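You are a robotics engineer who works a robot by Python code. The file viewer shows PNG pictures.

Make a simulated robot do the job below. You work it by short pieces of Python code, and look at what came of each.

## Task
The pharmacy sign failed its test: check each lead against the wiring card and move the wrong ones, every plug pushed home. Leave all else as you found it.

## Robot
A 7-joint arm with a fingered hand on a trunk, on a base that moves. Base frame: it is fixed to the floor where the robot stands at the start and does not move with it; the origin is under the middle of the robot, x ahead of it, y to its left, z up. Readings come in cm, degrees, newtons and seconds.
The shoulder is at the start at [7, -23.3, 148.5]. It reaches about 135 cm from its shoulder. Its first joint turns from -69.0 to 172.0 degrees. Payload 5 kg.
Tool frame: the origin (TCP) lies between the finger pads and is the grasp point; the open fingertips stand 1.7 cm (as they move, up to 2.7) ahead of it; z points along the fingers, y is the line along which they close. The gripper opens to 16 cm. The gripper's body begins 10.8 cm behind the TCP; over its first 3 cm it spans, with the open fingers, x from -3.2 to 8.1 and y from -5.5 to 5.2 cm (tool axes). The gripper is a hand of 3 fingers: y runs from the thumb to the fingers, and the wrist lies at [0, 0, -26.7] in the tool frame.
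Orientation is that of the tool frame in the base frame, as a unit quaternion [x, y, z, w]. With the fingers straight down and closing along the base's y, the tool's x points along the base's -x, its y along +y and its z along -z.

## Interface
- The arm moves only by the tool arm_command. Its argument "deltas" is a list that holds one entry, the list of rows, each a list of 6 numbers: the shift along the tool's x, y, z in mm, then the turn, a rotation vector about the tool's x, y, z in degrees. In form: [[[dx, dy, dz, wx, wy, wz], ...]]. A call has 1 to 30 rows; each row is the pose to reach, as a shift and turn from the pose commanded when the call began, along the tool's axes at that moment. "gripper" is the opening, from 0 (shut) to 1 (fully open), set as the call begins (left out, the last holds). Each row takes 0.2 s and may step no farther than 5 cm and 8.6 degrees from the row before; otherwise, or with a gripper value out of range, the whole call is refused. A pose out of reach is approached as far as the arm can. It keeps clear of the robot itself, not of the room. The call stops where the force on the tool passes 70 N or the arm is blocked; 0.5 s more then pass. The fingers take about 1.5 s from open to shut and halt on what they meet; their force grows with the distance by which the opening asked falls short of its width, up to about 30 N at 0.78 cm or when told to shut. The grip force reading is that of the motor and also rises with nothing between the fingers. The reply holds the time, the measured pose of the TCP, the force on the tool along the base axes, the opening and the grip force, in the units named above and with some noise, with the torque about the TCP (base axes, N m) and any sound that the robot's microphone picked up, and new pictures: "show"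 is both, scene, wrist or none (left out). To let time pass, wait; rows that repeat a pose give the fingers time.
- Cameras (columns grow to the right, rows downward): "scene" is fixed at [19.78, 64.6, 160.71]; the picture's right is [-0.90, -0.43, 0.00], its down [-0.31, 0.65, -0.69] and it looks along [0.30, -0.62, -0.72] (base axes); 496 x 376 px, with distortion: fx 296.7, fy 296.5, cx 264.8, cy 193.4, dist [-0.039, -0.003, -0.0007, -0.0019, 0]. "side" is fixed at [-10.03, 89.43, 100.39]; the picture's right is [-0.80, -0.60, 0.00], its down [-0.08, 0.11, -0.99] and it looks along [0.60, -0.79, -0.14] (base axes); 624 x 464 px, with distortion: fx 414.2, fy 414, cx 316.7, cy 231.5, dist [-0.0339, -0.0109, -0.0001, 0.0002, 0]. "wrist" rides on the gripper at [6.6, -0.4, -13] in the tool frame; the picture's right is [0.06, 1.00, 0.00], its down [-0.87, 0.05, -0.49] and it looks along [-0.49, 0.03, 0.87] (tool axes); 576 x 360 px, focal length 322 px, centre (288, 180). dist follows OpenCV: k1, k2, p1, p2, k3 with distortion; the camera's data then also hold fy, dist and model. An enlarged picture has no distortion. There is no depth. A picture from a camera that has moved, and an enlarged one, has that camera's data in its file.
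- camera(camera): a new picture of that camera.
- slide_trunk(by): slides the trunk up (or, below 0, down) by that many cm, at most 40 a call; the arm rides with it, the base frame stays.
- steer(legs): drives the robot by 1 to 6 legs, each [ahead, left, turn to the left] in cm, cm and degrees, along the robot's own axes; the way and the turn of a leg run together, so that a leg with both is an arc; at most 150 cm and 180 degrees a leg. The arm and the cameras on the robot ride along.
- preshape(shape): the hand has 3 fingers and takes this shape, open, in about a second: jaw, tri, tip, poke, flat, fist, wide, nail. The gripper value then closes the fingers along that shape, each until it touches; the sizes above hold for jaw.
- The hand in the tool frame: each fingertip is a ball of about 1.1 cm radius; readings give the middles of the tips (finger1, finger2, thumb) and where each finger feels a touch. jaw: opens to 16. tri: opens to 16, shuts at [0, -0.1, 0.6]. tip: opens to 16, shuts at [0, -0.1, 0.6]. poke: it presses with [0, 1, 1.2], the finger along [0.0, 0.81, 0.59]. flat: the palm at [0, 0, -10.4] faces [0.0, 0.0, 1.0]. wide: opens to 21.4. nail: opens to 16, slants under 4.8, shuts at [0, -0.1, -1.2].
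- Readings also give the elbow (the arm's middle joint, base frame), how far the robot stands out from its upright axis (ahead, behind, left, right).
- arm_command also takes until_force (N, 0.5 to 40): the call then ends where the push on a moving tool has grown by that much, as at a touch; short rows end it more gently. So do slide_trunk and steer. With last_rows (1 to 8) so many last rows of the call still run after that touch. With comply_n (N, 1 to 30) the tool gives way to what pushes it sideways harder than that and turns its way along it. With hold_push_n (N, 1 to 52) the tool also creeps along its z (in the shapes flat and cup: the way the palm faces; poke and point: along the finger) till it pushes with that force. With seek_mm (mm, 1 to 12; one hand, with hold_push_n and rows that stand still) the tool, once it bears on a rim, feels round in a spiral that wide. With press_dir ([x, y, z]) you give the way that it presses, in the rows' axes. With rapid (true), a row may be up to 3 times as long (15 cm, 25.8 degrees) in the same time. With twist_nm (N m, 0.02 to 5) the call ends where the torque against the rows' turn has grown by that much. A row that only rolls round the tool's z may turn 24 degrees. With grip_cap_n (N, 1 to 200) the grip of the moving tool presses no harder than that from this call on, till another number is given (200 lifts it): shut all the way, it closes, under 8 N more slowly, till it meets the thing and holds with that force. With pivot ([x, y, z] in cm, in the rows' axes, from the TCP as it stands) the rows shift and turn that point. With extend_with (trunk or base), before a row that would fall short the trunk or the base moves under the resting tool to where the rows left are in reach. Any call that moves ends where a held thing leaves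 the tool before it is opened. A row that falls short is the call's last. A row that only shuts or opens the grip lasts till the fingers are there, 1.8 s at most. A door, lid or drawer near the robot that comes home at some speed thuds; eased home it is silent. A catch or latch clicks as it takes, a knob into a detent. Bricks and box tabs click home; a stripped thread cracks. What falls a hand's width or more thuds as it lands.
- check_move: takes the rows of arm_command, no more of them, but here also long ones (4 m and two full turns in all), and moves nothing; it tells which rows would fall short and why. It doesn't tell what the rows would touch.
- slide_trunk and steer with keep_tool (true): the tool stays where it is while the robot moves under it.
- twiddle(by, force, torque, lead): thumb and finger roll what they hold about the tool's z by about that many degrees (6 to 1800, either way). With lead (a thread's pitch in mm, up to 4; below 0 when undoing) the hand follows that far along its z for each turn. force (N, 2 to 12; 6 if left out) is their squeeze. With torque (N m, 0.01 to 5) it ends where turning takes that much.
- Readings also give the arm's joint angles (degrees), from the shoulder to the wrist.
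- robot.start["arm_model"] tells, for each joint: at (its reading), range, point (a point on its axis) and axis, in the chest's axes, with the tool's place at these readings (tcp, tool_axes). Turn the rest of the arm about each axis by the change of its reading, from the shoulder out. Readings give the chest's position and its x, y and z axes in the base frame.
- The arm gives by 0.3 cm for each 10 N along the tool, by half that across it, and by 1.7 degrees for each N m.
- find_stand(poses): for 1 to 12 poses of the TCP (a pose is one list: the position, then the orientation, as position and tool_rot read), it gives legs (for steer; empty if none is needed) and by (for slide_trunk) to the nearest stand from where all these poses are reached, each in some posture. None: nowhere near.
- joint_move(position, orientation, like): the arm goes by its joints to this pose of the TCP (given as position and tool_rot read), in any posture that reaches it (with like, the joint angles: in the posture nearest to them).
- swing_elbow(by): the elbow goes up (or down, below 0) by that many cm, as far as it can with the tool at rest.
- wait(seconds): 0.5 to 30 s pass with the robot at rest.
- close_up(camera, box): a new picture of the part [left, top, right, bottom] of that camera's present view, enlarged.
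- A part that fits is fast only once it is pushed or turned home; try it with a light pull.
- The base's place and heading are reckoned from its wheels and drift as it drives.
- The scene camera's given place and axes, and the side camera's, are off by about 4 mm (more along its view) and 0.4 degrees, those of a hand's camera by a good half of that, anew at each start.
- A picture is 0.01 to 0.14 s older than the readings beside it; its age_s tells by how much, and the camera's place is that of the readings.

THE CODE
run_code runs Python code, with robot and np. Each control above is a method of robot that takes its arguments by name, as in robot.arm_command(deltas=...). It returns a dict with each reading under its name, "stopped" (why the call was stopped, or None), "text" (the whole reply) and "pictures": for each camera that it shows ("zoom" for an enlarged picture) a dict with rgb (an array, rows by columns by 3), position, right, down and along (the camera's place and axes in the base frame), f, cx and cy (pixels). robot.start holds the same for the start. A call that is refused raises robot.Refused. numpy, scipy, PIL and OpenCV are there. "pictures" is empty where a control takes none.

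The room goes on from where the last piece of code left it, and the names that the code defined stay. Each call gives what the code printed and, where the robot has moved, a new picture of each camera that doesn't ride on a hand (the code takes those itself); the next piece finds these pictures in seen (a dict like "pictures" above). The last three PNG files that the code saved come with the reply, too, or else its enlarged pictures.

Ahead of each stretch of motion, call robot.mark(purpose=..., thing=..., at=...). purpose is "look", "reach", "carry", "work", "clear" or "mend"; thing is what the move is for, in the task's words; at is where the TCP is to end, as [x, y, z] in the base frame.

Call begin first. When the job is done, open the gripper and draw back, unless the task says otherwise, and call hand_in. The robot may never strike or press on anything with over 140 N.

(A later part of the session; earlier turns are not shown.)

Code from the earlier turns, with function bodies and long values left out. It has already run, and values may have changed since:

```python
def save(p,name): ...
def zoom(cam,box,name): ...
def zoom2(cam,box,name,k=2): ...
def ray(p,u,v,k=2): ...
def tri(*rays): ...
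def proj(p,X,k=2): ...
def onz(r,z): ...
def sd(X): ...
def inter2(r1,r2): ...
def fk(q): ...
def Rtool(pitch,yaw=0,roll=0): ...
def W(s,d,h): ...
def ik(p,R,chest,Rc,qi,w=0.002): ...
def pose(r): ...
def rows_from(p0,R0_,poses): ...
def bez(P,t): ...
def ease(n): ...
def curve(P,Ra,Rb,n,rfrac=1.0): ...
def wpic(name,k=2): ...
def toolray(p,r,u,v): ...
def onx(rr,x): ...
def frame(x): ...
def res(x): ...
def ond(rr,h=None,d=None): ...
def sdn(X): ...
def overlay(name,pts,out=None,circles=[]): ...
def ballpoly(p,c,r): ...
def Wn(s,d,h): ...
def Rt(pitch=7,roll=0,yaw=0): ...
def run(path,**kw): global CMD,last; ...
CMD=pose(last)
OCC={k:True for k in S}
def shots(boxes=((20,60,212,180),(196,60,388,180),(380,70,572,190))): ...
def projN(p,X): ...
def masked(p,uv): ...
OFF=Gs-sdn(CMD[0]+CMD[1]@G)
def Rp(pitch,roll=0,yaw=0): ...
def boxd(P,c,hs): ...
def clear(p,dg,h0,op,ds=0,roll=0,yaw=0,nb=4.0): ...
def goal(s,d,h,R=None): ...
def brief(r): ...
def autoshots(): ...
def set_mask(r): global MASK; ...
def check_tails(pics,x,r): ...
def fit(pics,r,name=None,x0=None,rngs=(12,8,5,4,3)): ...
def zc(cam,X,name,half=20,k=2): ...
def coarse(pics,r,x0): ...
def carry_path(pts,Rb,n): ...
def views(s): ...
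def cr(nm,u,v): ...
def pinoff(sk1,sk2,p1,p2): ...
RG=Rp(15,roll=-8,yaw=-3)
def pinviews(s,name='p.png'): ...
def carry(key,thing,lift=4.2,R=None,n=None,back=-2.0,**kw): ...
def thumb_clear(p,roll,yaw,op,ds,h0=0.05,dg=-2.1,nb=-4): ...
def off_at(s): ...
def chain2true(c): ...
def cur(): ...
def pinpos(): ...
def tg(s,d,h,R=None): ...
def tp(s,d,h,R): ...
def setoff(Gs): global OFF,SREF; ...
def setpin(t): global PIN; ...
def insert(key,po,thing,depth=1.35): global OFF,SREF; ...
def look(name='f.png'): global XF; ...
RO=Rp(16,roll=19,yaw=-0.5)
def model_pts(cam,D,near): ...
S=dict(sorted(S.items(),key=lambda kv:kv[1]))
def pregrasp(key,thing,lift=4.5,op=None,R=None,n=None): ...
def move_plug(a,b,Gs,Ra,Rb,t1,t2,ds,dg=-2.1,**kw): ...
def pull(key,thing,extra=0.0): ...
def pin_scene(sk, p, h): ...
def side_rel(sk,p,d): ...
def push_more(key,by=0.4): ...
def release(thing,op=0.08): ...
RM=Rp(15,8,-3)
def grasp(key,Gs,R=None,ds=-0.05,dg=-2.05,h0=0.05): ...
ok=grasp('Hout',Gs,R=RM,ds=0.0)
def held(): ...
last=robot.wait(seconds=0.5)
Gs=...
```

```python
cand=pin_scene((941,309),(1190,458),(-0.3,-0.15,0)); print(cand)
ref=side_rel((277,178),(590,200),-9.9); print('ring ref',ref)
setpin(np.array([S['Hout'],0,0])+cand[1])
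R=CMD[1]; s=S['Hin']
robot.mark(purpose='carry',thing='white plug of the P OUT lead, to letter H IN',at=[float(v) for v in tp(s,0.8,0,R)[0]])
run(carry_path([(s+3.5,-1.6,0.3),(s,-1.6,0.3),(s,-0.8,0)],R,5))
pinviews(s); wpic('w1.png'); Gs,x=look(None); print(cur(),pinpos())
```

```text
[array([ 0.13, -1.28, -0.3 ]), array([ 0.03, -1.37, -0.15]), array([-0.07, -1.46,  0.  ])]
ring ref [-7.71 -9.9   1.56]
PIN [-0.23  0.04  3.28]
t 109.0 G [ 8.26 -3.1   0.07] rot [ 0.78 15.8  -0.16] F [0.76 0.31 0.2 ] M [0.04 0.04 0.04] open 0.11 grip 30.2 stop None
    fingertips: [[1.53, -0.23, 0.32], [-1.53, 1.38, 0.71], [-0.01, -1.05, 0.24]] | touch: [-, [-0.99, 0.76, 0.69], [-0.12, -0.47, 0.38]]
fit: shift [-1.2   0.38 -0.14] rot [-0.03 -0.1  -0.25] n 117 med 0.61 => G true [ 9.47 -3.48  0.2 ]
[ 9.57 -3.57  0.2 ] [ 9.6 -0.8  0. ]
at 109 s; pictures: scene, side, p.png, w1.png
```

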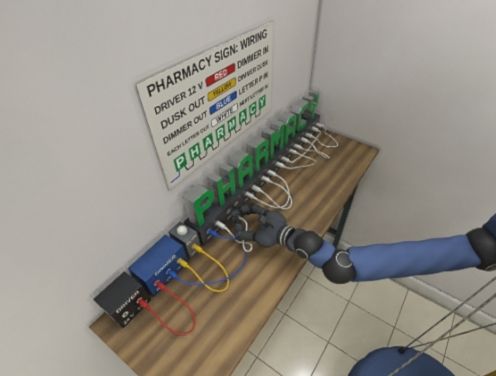

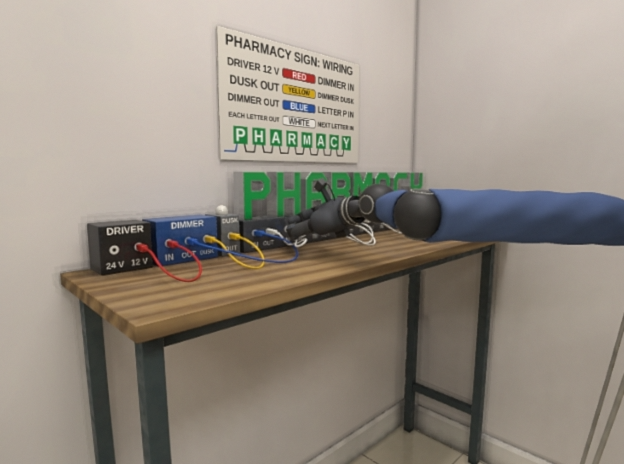

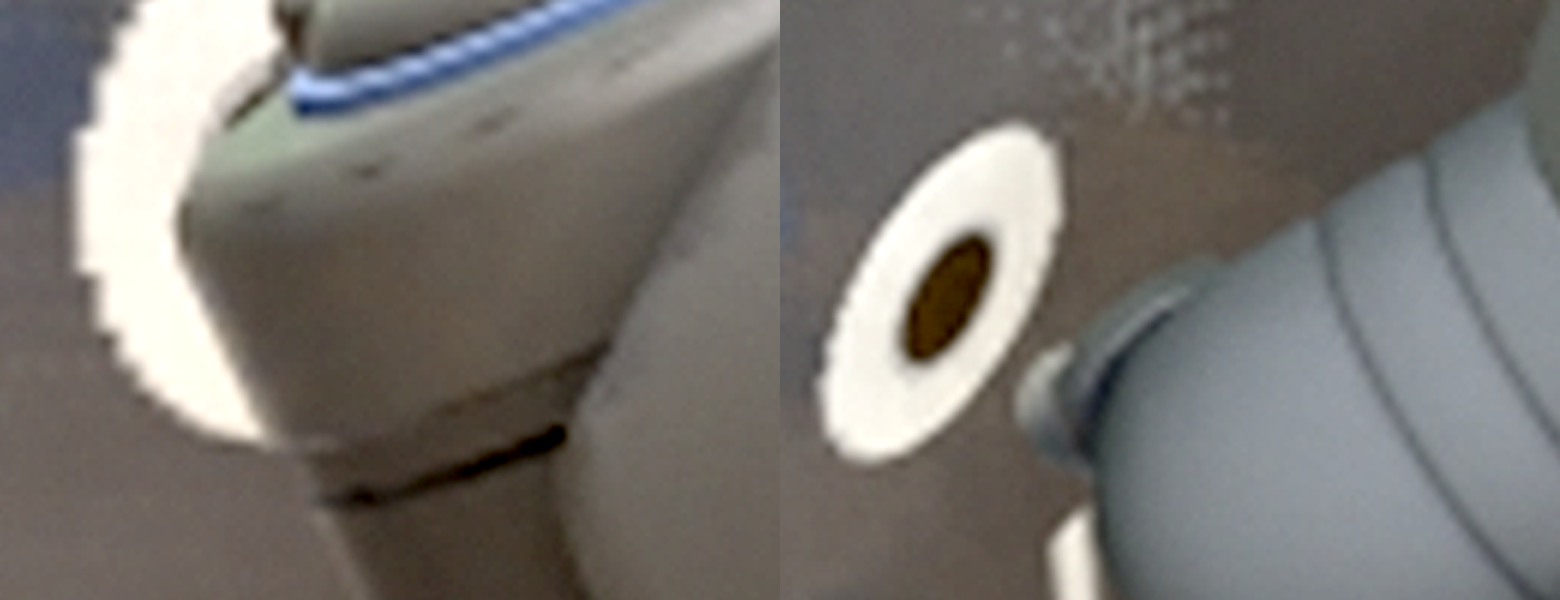

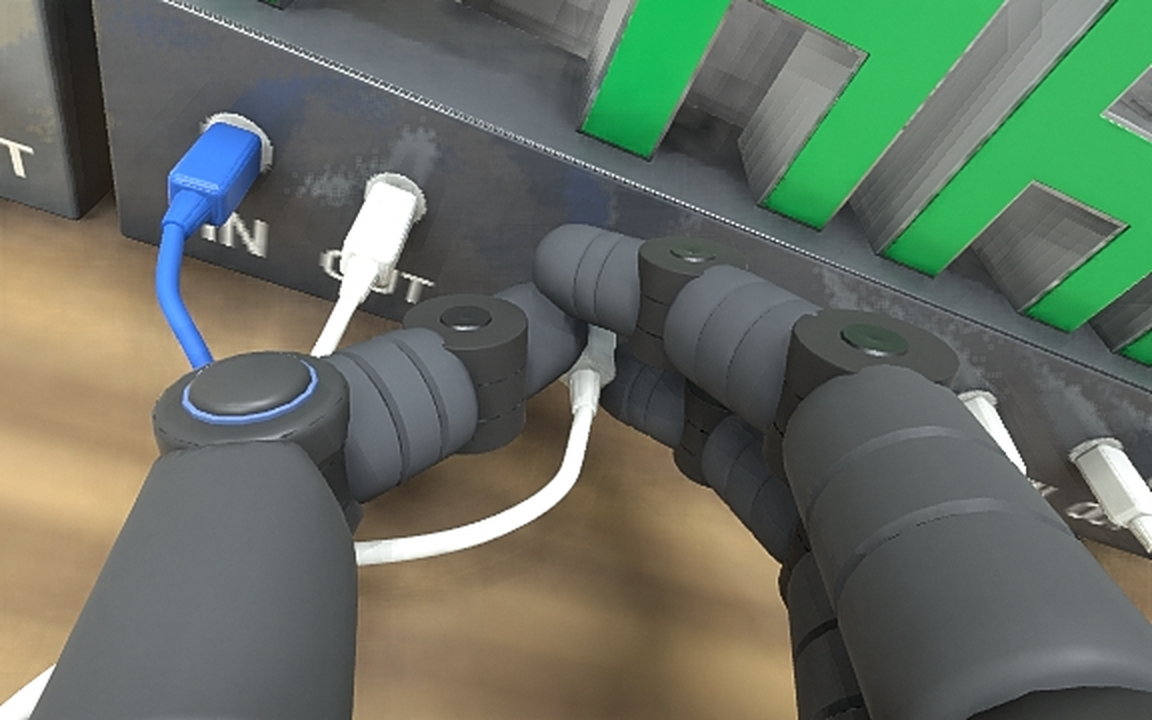

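```python
now=side_rel((293,177),(293,92),-9.9+0.62); print('ring now',now,'ref',ref)
h=-0.15+now[2]-ref[2]
po=pin_scene((947,297),(1055,398),(h,))[0]; print(po)
ok=insert('Hin',po,'push the white plug home in letter H IN',depth=1.5); print(ok)
if not ok and last['stopped'] is None: ok=push_more('Hin',0.3)
if ok:
    release('white plug in letter H IN')
    Gs,x=pregrasp('Rout','white plug in letter R OUT',R=RO)
    zoom2('scene',[190,165,300,275],'x2b.png')
else:
    pinviews(S['Hin']); wpic('w1.png')
```

```text
ring now [-7.8  -9.28  1.84] ref [-7.71 -9.9   1.56]
[-0.26 -0.83  0.13]
t 110.6 G [ 8.48 -1.5   0.06] rot [ 0.57 15.97 -0.08] F [ -2.31 -14.59  -0.7 ] M [-0.13  0.05 -0.04] open 0.2 grip 29.9 stop None
    fingertips: [[1.53, -0.23, 0.32], [-1.47, 1.22, 0.55], [0.01, -0.94, 0.16]] | touch: [-, [-1.02, 0.8, 0.5], [-0.13, -0.49, 0.38]] | heard: snap
True
t 111.8 G [ 8.73 -3.32  1.26] rot [ 0.75 15.89 -0.1 ] F [0.56 0.28 0.1 ] M [-0.01 -0.01 -0.03] open 1.43 grip 0.0 stop None
    fingertips: [[1.5, 1.67, 0.6], [-1.49, 1.67, 0.59], [-0.04, -1.84, 0.52]]
t 114.2 G [32.4  -4.11  2.42] rot [-0.1  26.71  2.17] F [ 0.69  0.1  -0.9 ] M [ 0.01 -0.04  0.03] open 1.31 grip 0.0 stop None
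    fingertips: [[1.5, 1.67, 0.6], [-1.49, 1.67, 0.59], [-0.09, -1.75, 0.47]]
[-0.7, 24.9, -26.2, 105.8, 19.8, -27.6, 101.9]
fit: shift [-0.45  0.31 -0.12] rot [-0.03  0.   -0.02] n 157 med 0.57 => G true [32.84 -4.41  2.54]
x2b.png 3.40 times; it has an f, cx and cy of its own (375, 496, 3) 1007.3 315.2 96.4
at 114 s; pictures: scene, side, w1.png, x2b.png
```

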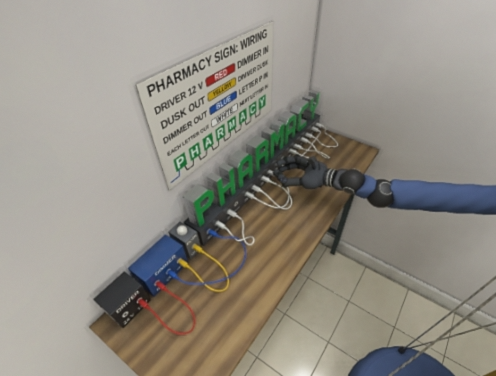

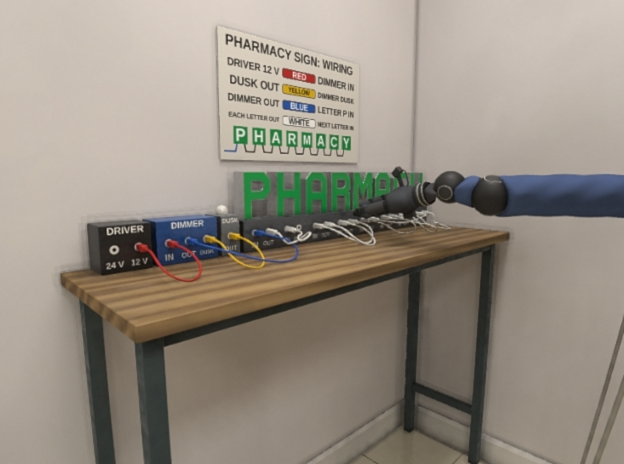

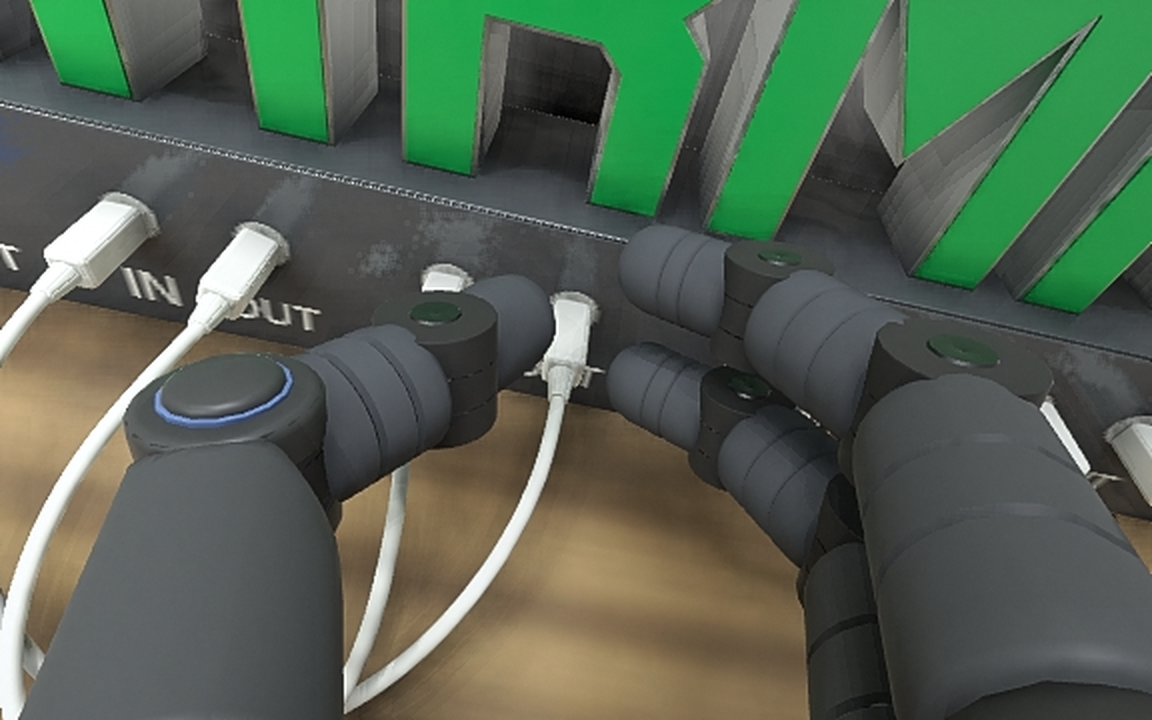

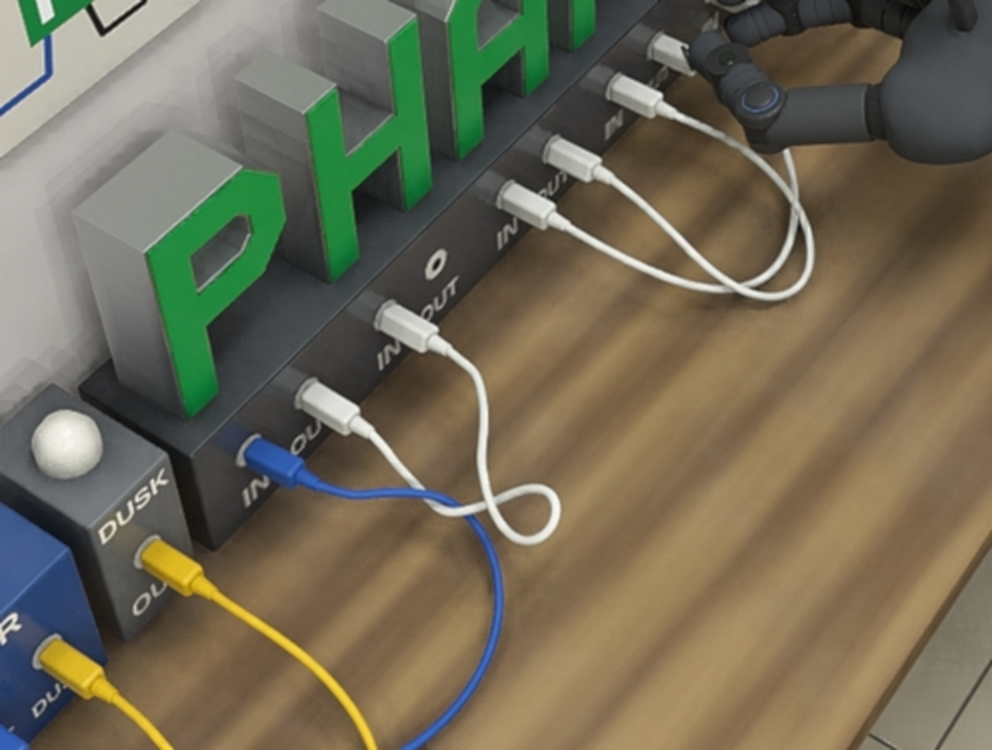

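```python
print('elbow',sdn(last['elbow']))
def grasp(key,Gs,R=None,ds=-0.05,dg=-2.05,h0=0.05):
    global last
    R=RG if R is None else R
    s=S[key]+ds; setoff(Gs); c=cur()
    run([tg(s+0.3*(c[0]-s),-3.6,min(1.9,c[2]-0.4),R),tg(s,-2.9,1.1,R),tg(s,dg-0.25,0.4,R),tg(s,dg,h0,R)],until_force=8)
    if last['stopped']: return False
    g2,x=look(None); wpic('w1.png')
    if abs(g2[0]-s)>0.35 or abs(g2[2]-h0)>0.38: print('off'); return False
    setoff(g2)
    run([tg(s,max(g2[1],dg),h0,R)]*6,gripper=0)
    return held()
ok=grasp('Rout',Gs,R=RO,ds=0.02,dg=-2.1); print(ok)
if ok:
    pull('Rout','pull the white plug out of letter R OUT')
    zoom2('wrist',[230,110,374,230],'v2.png'); pinviews(S['Rout'])
```

```text
elbow [ 54.83 -76.99  10.16]
OFF [ 0.48 -0.34  0.11]
t 116.0 G [32.25 -1.6  -0.22] rot [ 0.05 26.73  2.21] F [-0.12 -1.23  0.6 ] M [0.   0.04 0.01] open 1.32 grip 0.1 stop None
    fingertips: [[1.5, 1.67, 0.6], [-1.49, 1.67, 0.59], [-0.09, -1.75, 0.47]] | touch: [[2.16, 1.52, 1.83], -, [0.0, -2.67, 0.03]]
fit: shift [-0.6   0.26 -0.33] rot [-0.04  0.11 -0.07] n 149 med 0.52 => G true [32.85 -1.86  0.11]
OFF [ 0.51 -0.11  0.17]
t 118.0 G [32.22 -1.55 -0.4 ] rot [-0.02 26.68  2.46] F [ 0.29 -1.69  0.25] M [-0.04  0.   -0.01] open 0.52 grip 13.6 stop None
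    fingertips: [[1.58, 0.28, 0.28], [-1.49, 1.18, 0.69], [-0.02, -1.45, 0.29]] | touch: [-, [-1.21, 0.51, 0.61], [-0.25, -0.55, 0.45]]
True
t 119.7 G [32.42 -3.45 -0.17] rot [-0.01 26.62  2.12] F [-0.5   8.21 -0.9 ] M [-0.01 -0.04 -0.04] open 0.0 grip 26.9 stop None
    fingertips: [[1.47, 0.13, 0.31], [-1.59, 0.6, 0.62], [0.07, -0.84, 0.21]] | touch: [-, [-0.91, 0.26, 1.62], -]
v2.png 3.00 times; it has an f, cx and cy of its own (360, 576, 3) 966.3 246.0 210.0
at 120 s; pictures: scene, side, w1.png, v2.png, p.png
```

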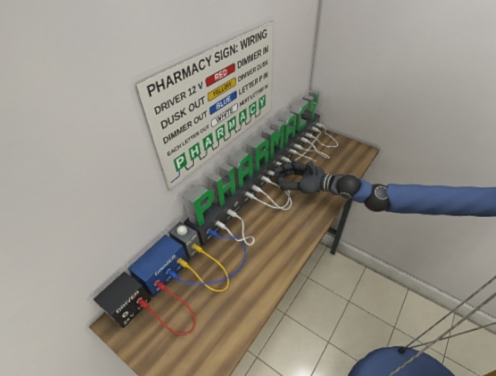

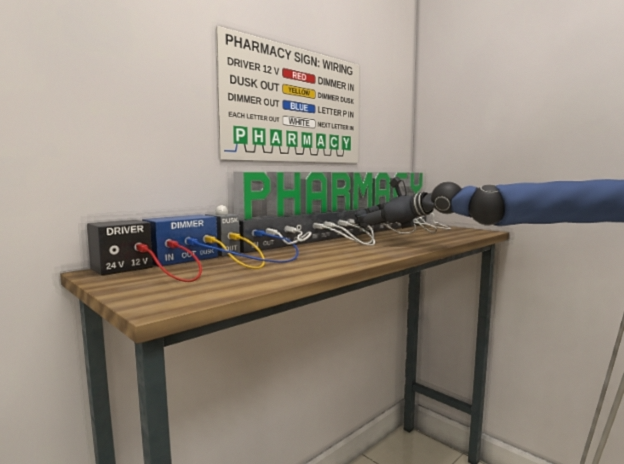

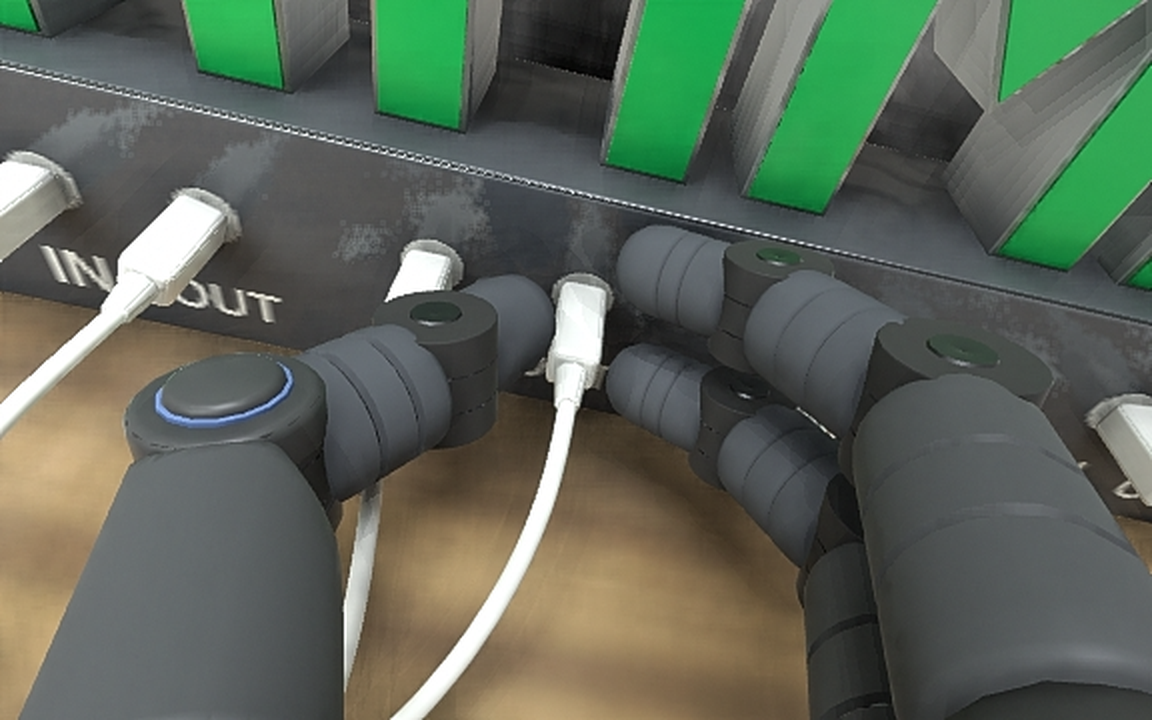

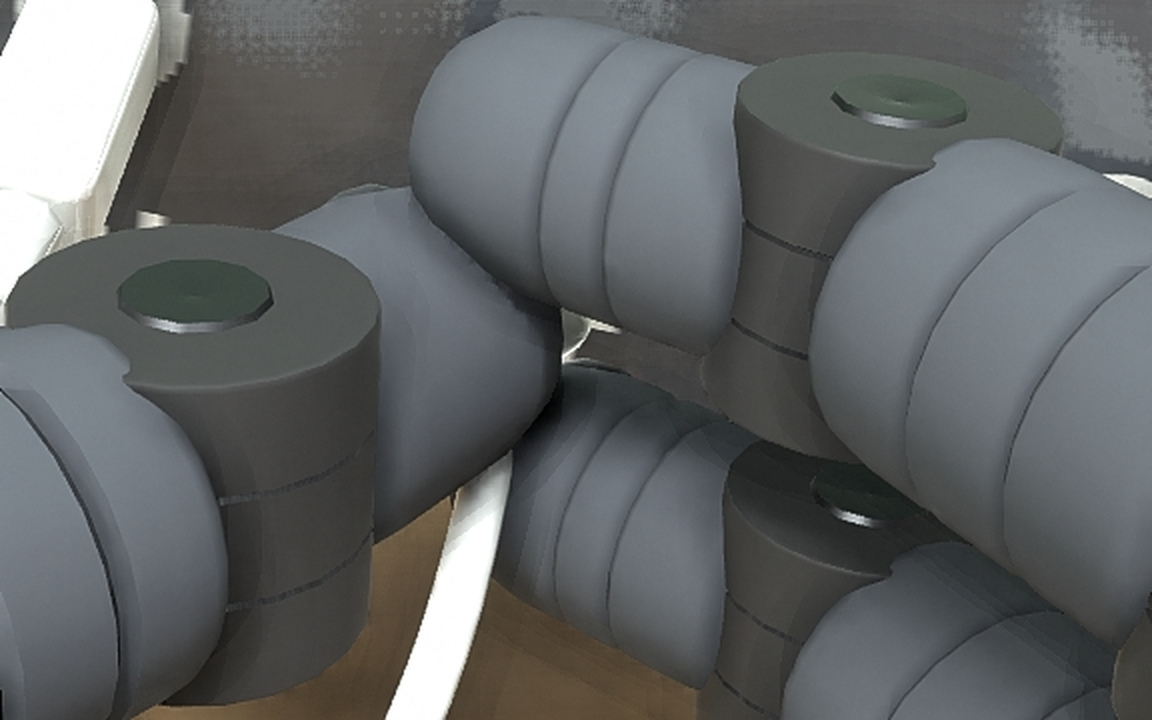

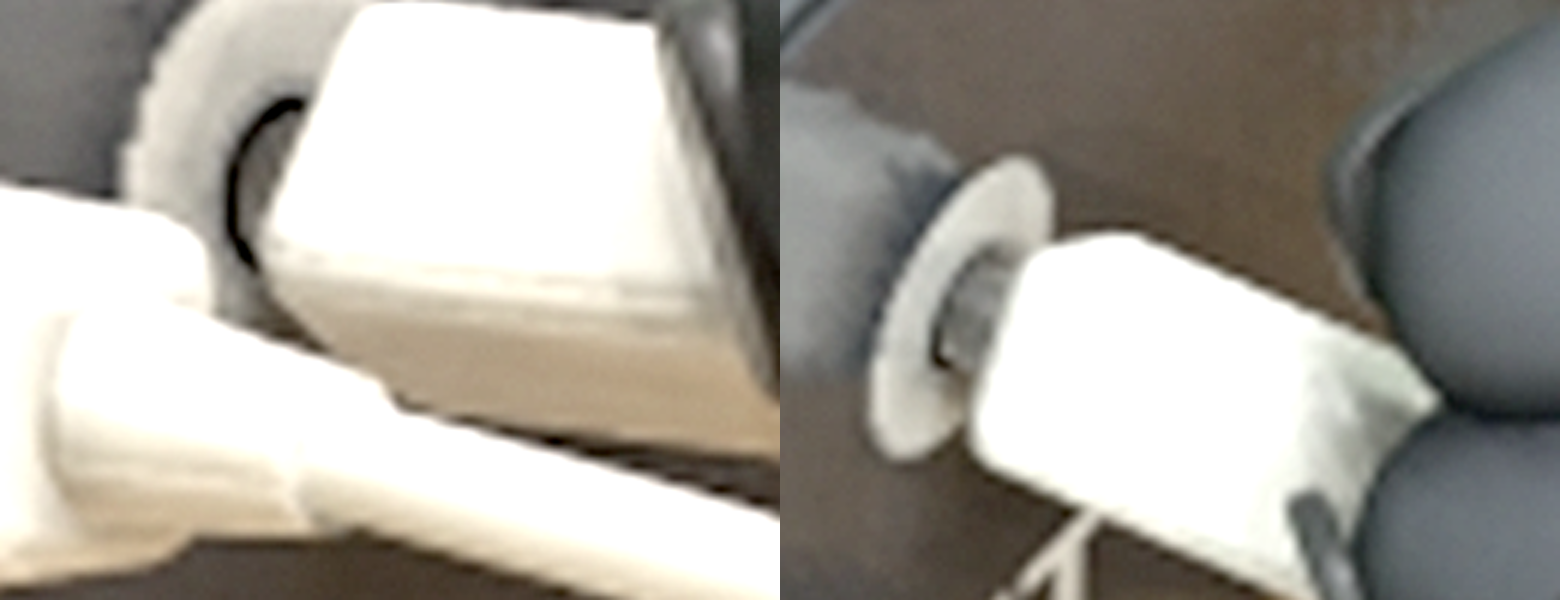

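```python
OCC['Rout']=True
c=cur(); print(c)
robot.mark(purpose='mend',thing='white plug in letter R OUT, grip anew',at=[float(v) for v in tg(c[0],-2.05,0.05,RO)[0]])
run([tg(c[0],c[1]+d,c[2],RO) for d in (0.4,0.8,1.1)],until_force=14)
pinviews(S['Rout'])
```

```text
[32.82 -4.06  0.05]
t 120.7 G [32.33 -3.01 -0.26] rot [-0.5  26.67  2.04] F [ 2.66 -8.5  -1.9 ] M [-0.18 -0.03 -0.1 ] open 0.0 grip 30.2 stop None
    fingertips: [[1.47, 0.13, 0.31], [-1.59, 0.6, 0.62], [0.07, -0.84, 0.21]] | touch: [-, [-0.93, 0.23, 1.58], -]
at 121 s; pictures: scene, side, p.png
```

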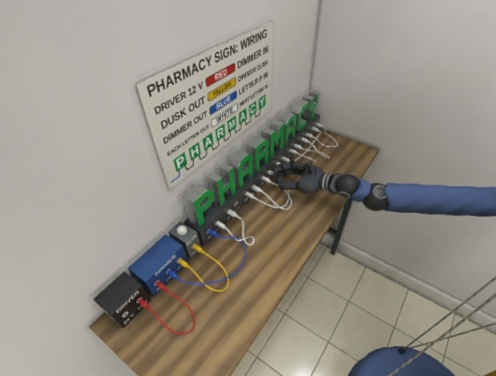

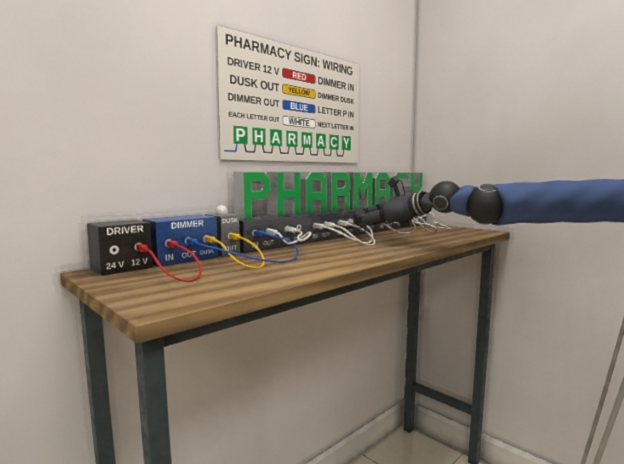

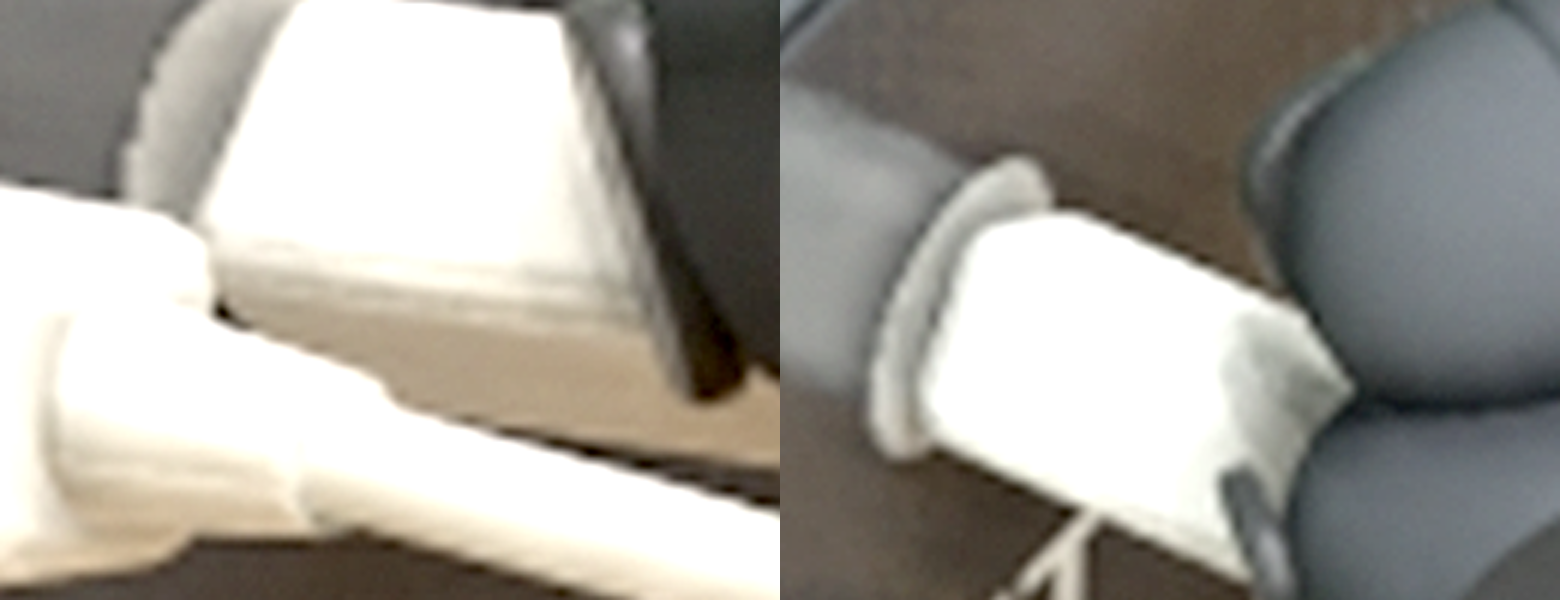

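```python
c=cur()
run([tg(c[0],d,0.05,RO) for d in (-3.3,-3.3,-2.8,-2.3,-2.0)],gripper=0.085)
g2,x=look(None); wpic('w1.png'); setoff(g2)
def shut(s,d,h0,R):
    run([tg(s,d,h0,R)]*6,gripper=0)
    extra=0
    if last['grip_force']<26:
        run([tg(s,d+e,h0,R) for e in (0.2,0.35)],until_force=14); extra=0.35
    return held() and last['grip_force']>26,extra
ok,extra=shut(S['Rout']+0.02,max(g2[1],-2.05),0.05,RO); print(ok,extra)
if ok:
    zoom2('wrist',[230,110,374,230],'v1.png')
    pull('Rout','pull the white plug out of letter R OUT',extra)
    zoom2('wrist',[230,110,374,230],'v2.png'); pinviews(S['Rout'])
```

```text
t 122.0 G [32.39 -1.69 -0.19] rot [-0.1  26.71  2.17] F [-0.66 -0.3   0.7 ] M [-0.01 -0.    0.  ] open 1.37 grip 0.1 stop None
    fingertips: [[1.53, 1.71, 0.54], [-1.54, 1.71, 0.62], [-0.02, -1.9, 0.48]]
fit: shift [-0.53  0.25 -0.13] rot [ 0.04  0.08 -0.07] n 154 med 0.65 => G true [32.91 -1.94 -0.06]
OFF [ 0.6  -0.04  0.06]
t 123.3 G [32.24 -1.75 -0.02] rot [-0.15 26.74  2.32] F [-0.26  0.45  0.34] M [0.01 0.01 0.01] open 0.37 grip 13.4 stop None
    fingertips: [[1.51, 0.08, 0.16], [-1.58, 1.3, 0.72], [-0.02, -1.18, 0.4]] | touch: [-, [-0.99, 0.72, 0.63], [-0.51, -0.48, 0.55]]
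t 124.2 G [32.21 -1.71  0.  ] rot [-0.15 26.74  2.32] F [-1.39 -5.66 -0.1 ] M [-0.07  0.01  0.01] open 0.18 grip 30.3 stop None
    fingertips: [[1.54, 0.0, 0.15], [-1.54, 1.27, 0.71], [-0.02, -1.18, 0.4]] | touch: [-, [-1.02, 0.71, 0.62], [-0.43, -0.5, 0.5]]
True 0.35
v1.png 3.00 times; it has an f, cx and cy of its own (360, 576, 3) 966.3 246.0 210.0
t 125.8 G [32.18 -3.88 -0.15] rot [ 0.   26.75  2.37] F [ 0.3   0.04 -0.1 ] M [ 0.01 -0.02 -0.01] open 0.01 grip 14.0 stop None
    fingertips: [[1.58, 0.02, 0.28], [-1.56, 1.29, 0.72], [0.03, -1.24, 0.53]] | touch: [-, [-1.07, 0.59, 0.65], [-0.35, -0.55, 0.48]] | heard: pop
v2.png 3.00 times; it has an f, cx and cy of its own (360, 576, 3) 966.3 246.0 210.0
at 126 s; pictures: scene, side, v1.png, v2.png, p.png
```

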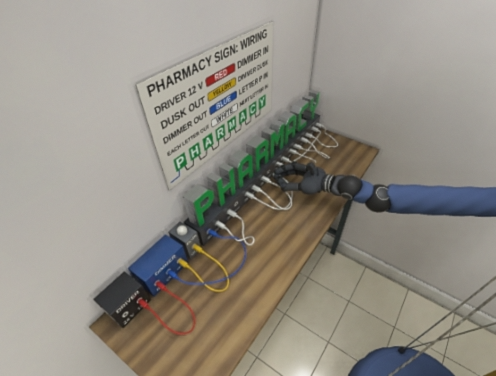

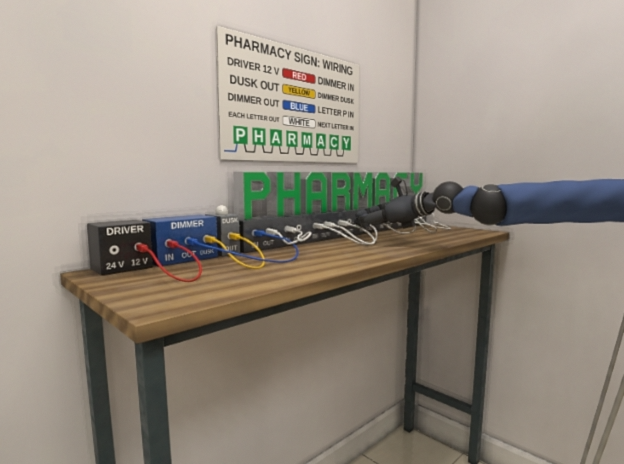

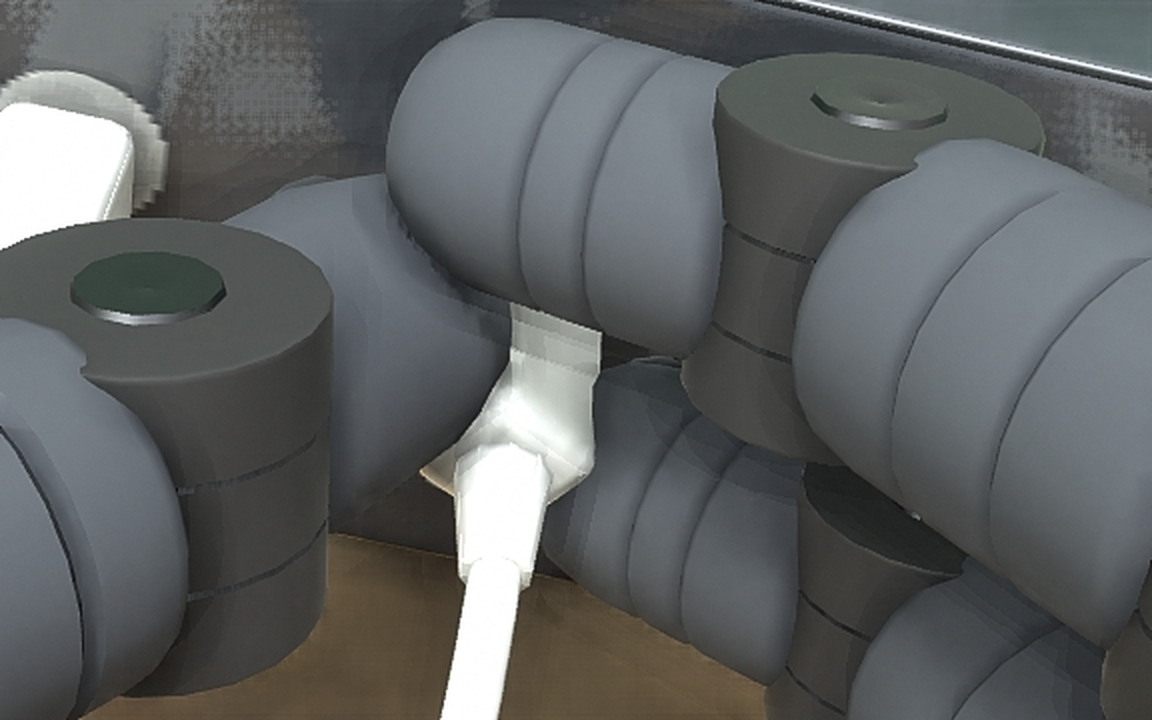

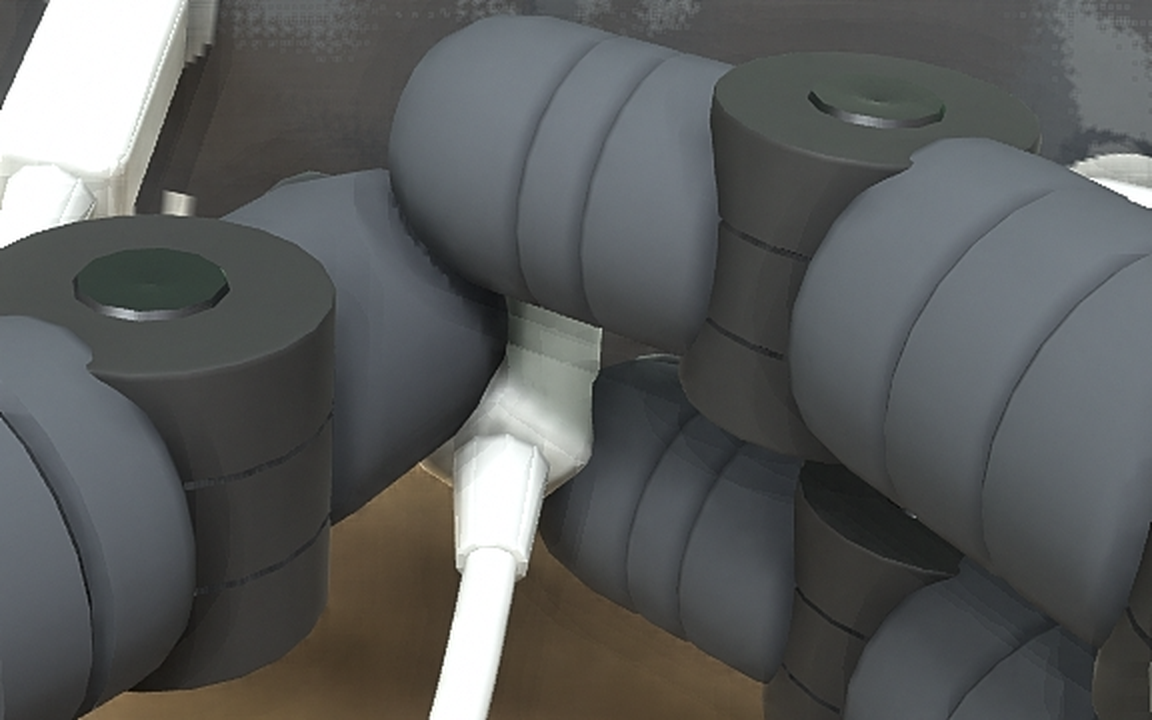

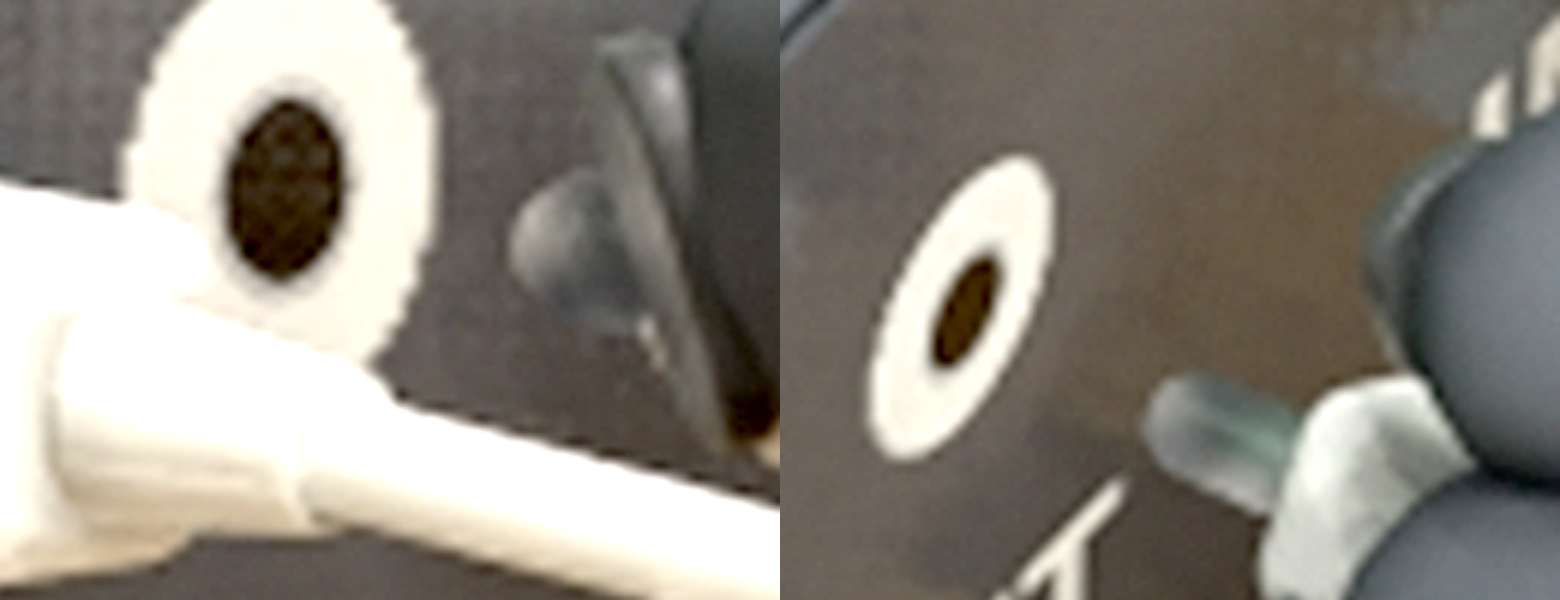

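```python
po=pinoff((285,190),(966,311),(548,245),(1180,420))
ref=side_rel((285,190),(600,48),po[1]-1.3); print(ref); po_ref=po
setpin(np.array([S['Rout'],0,0])+po)
R=Rp(16,19,-1.5); s=S['Hout']; a=S['Rout']
path=carry_path([(a,-6,1.5),(a,-12,4),(22,-13,4.5),(s,-8,5),(s,-2.5,3.5),(s,-0.9,0)],R,17)
print(np.array([sdn(p+Rr@PIN)+OFF for p,Rr in path]))
robot.mark(purpose='carry',thing='white plug of the first A IN lead, to letter H OUT',at=[float(v) for v in tp(s,0.8,0,R)[0]])
run(path); pinviews(s); wpic('w1.png'); zoom2('scene',[205,160,305,236],'x2b.png'); Gs,x=look(None); print(cur(),pinpos())
```

```text
sock [32.93  0.02 -0.03] [0.3, 0.3] pin-sock [-0.03 -1.25 -0.08] [0.27, 0.27] chain [32.68 -1.37 -0.17]
[-1.33 -2.55  0.79]
PIN [-0.12  0.16  3.36]
[[32.77 -2.27  0.27]
 [32.69 -3.54  0.72]
 [32.4  -5.02  1.28]
 [31.72 -6.58  1.9 ]
 [30.49 -8.01  2.53]
 [28.73 -9.07  3.09]
 [26.61 -9.66  3.53]
 [24.32 -9.77  3.84]
 [22.02 -9.46  4.02]
 [19.82 -8.79  4.07]
 [17.81 -7.8   3.99]
 [16.08 -6.56  3.75]
 [14.74 -5.15  3.32]
 [13.84 -3.7   2.68]
 [13.38 -2.42  1.85]
 [13.23 -1.46  0.91]
 [13.21 -0.9  -0.  ]]
t 129.7 G [12.61 -3.57  0.04] rot [ 0.11 26.81  1.7 ] F [ 0.15  0.33 -0.6 ] M [ 0.02 -0.02  0.02] open 0.01 grip 13.3 stop None
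    fingertips: [[1.58, 0.02, 0.28], [-1.56, 1.29, 0.72], [-0.05, -1.2, 0.32]] | touch: [-, [-1.13, 0.57, 0.61], [-0.4, -0.48, 0.53]]
x2b.png 4.93 times; it has an f, cx and cy of its own (375, 496, 3) 1461.7 296.3 164.8
fit: shift [-0.98  0.37 -0.29] rot [-0.1   0.12 -0.  ] n 170 med 1.01 => G true [13.59 -3.95  0.33]
[13.6  -3.78  0.13] [13.6 -0.9 -0. ]
at 132 s; pictures: scene, side, p.png, w1.png, x2b.png
```

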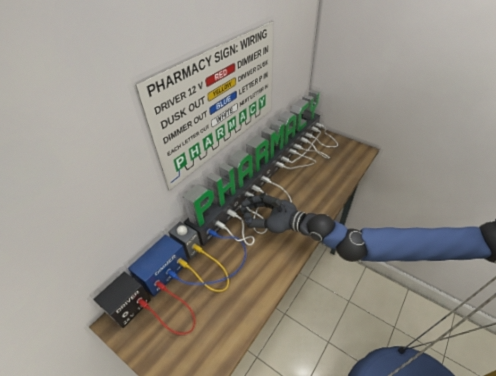

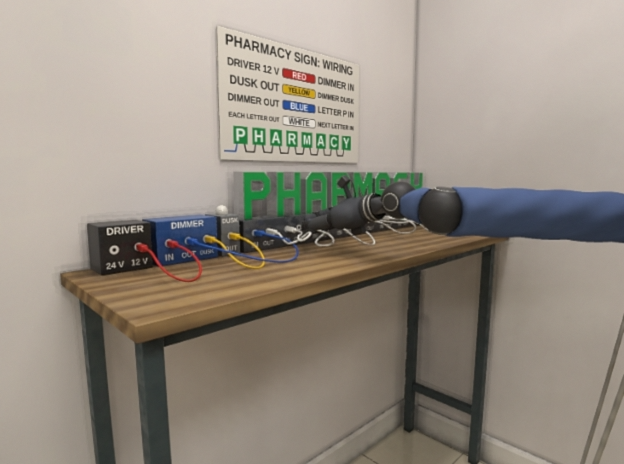

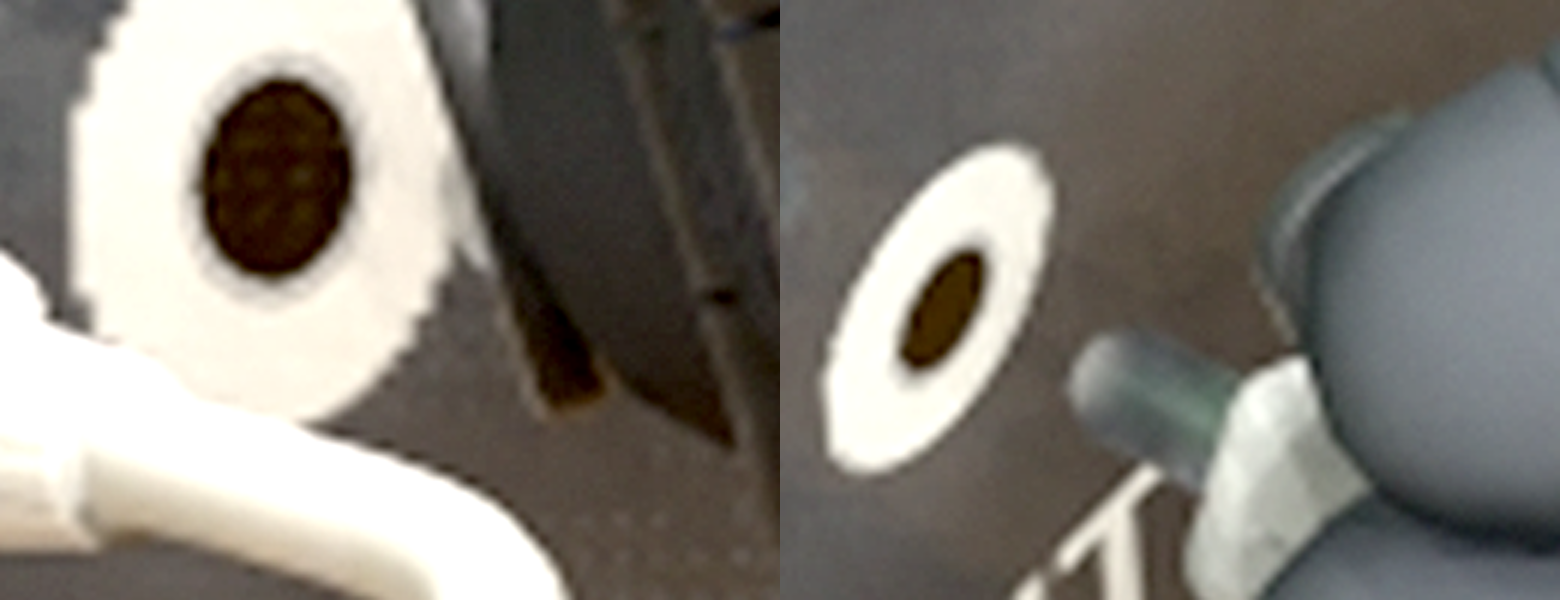

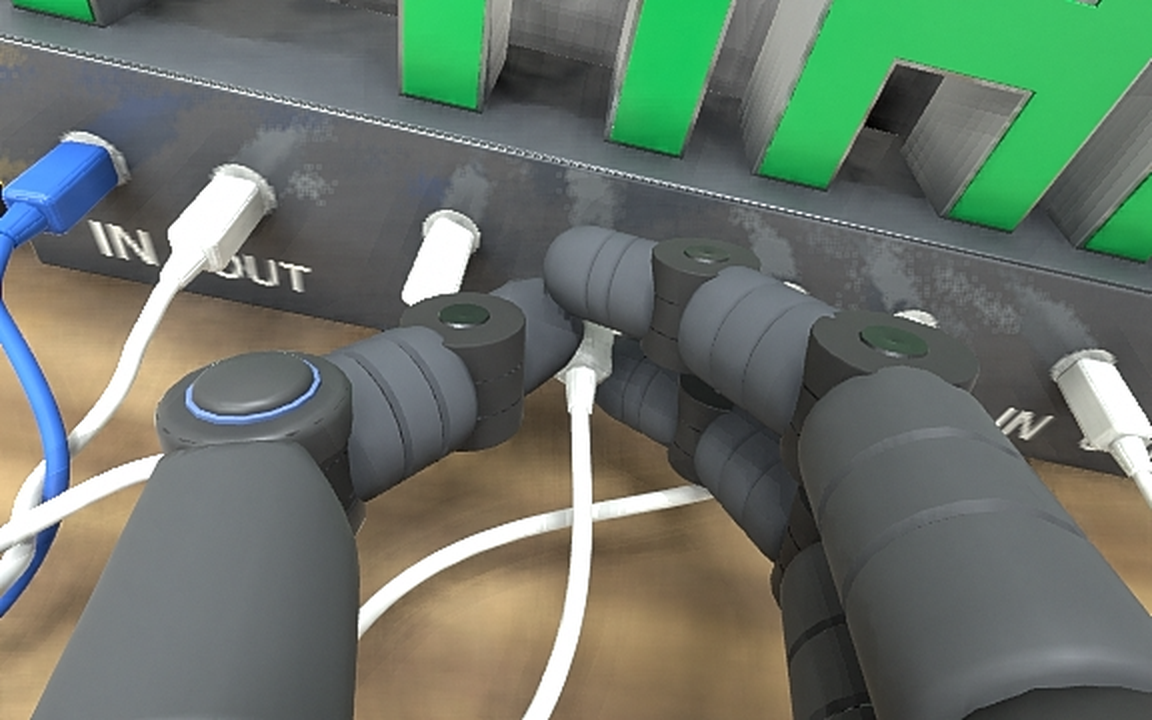

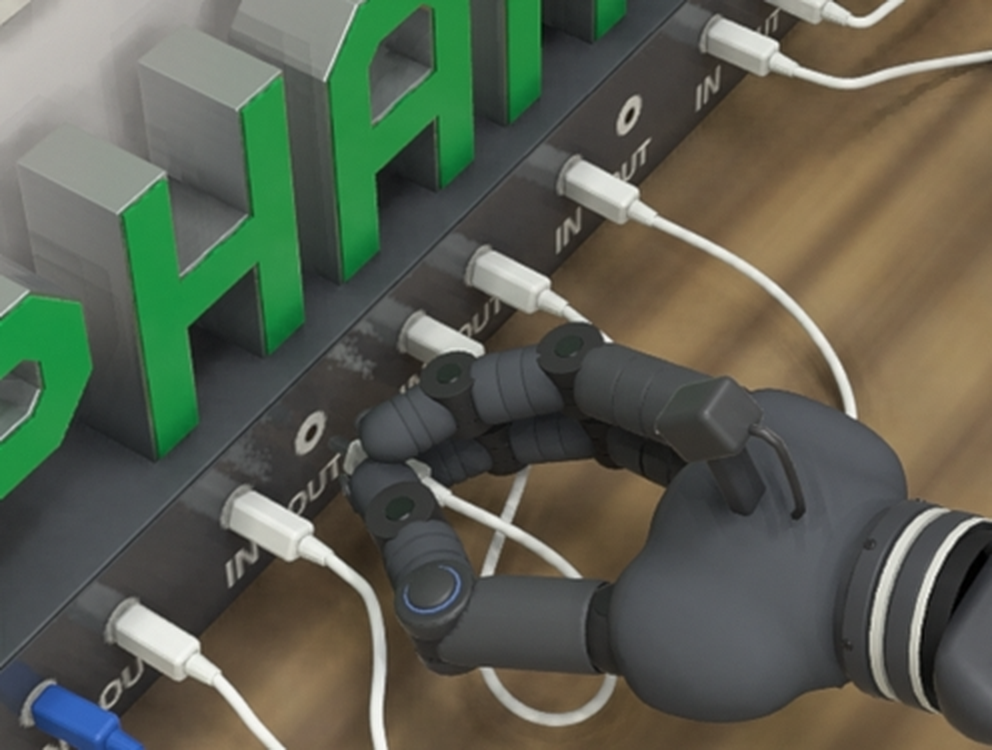

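```python
po=pinoff((277,178),(941,309),(482,182),(1105,380))
ok=insert('Hout',po,'push the white plug home in letter H OUT',depth=1.45); print(ok)
if not ok and last['stopped'] is None: ok=push_more('Hout',0.3)
if ok:
    release('white plug in letter H OUT')
    Gs,x=pregrasp('A2in','white plug parked in the second A IN',R=RG)
    print('elbow',sdn(last['elbow']))
    zoom2('scene',[200,160,310,260],'x2b.png')
else:
    pinviews(S['Hout']); wpic('w1.png')
```

```text
sock [13.66  0.04 -0.03] [0.32, 0.32] pin-sock [ 0.03 -0.91  0.07] [0.31, 0.31] chain [13.6 -0.9 -0. ]
t 133.6 G [12.48 -1.63 -0.25] rot [-0.09 26.86  1.54] F [  0.06 -12.12   1.3 ] M [-0.07 -0.01 -0.03] open 0.01 grip 30.0 stop None
    fingertips: [[1.44, -0.06, 0.22], [-1.51, 1.24, 0.78], [-0.01, -1.05, 0.37]] | touch: [-, [-1.07, 0.76, 0.58], [-0.19, -0.39, 0.39]] | heard: snap
True
t 134.9 G [12.58 -3.41  1.26] rot [ 0.01 26.9   1.74] F [0.25 0.34 0.1 ] M [0.03 0.01 0.  ] open 1.31 grip 0.1 stop None
    fingertips: [[1.47, 1.61, 0.65], [-1.5, 1.78, 0.58], [-0.04, -1.9, 0.46]]
t 137.9 G [47.57 -4.18  2.48] rot [ 0.05 -0.39 -0.25] F [0.62 0.6  0.2 ] M [ 0.03 -0.03  0.  ] open 1.24 grip 0.0 stop None
    fingertips: [[1.47, 1.61, 0.65], [-1.43, 1.61, 0.62], [-0.03, -1.84, 0.5]]
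[-1.8, 33.1, -24.4, 103.9, 26.4, -27.2, 81.7]
fit: shift [-0.35  0.41 -0.12] rot [-0.12  0.04 -0.16] n 146 med 0.63 => G true [47.92 -4.59  2.6 ]
elbow [ 62.44 -77.77  13.74]
x2b.png 3.74 times; it has an f, cx and cy of its own (375, 496, 3) 1109.0 284.5 124.9
at 138 s; pictures: scene, side, w1.png, x2b.png
```

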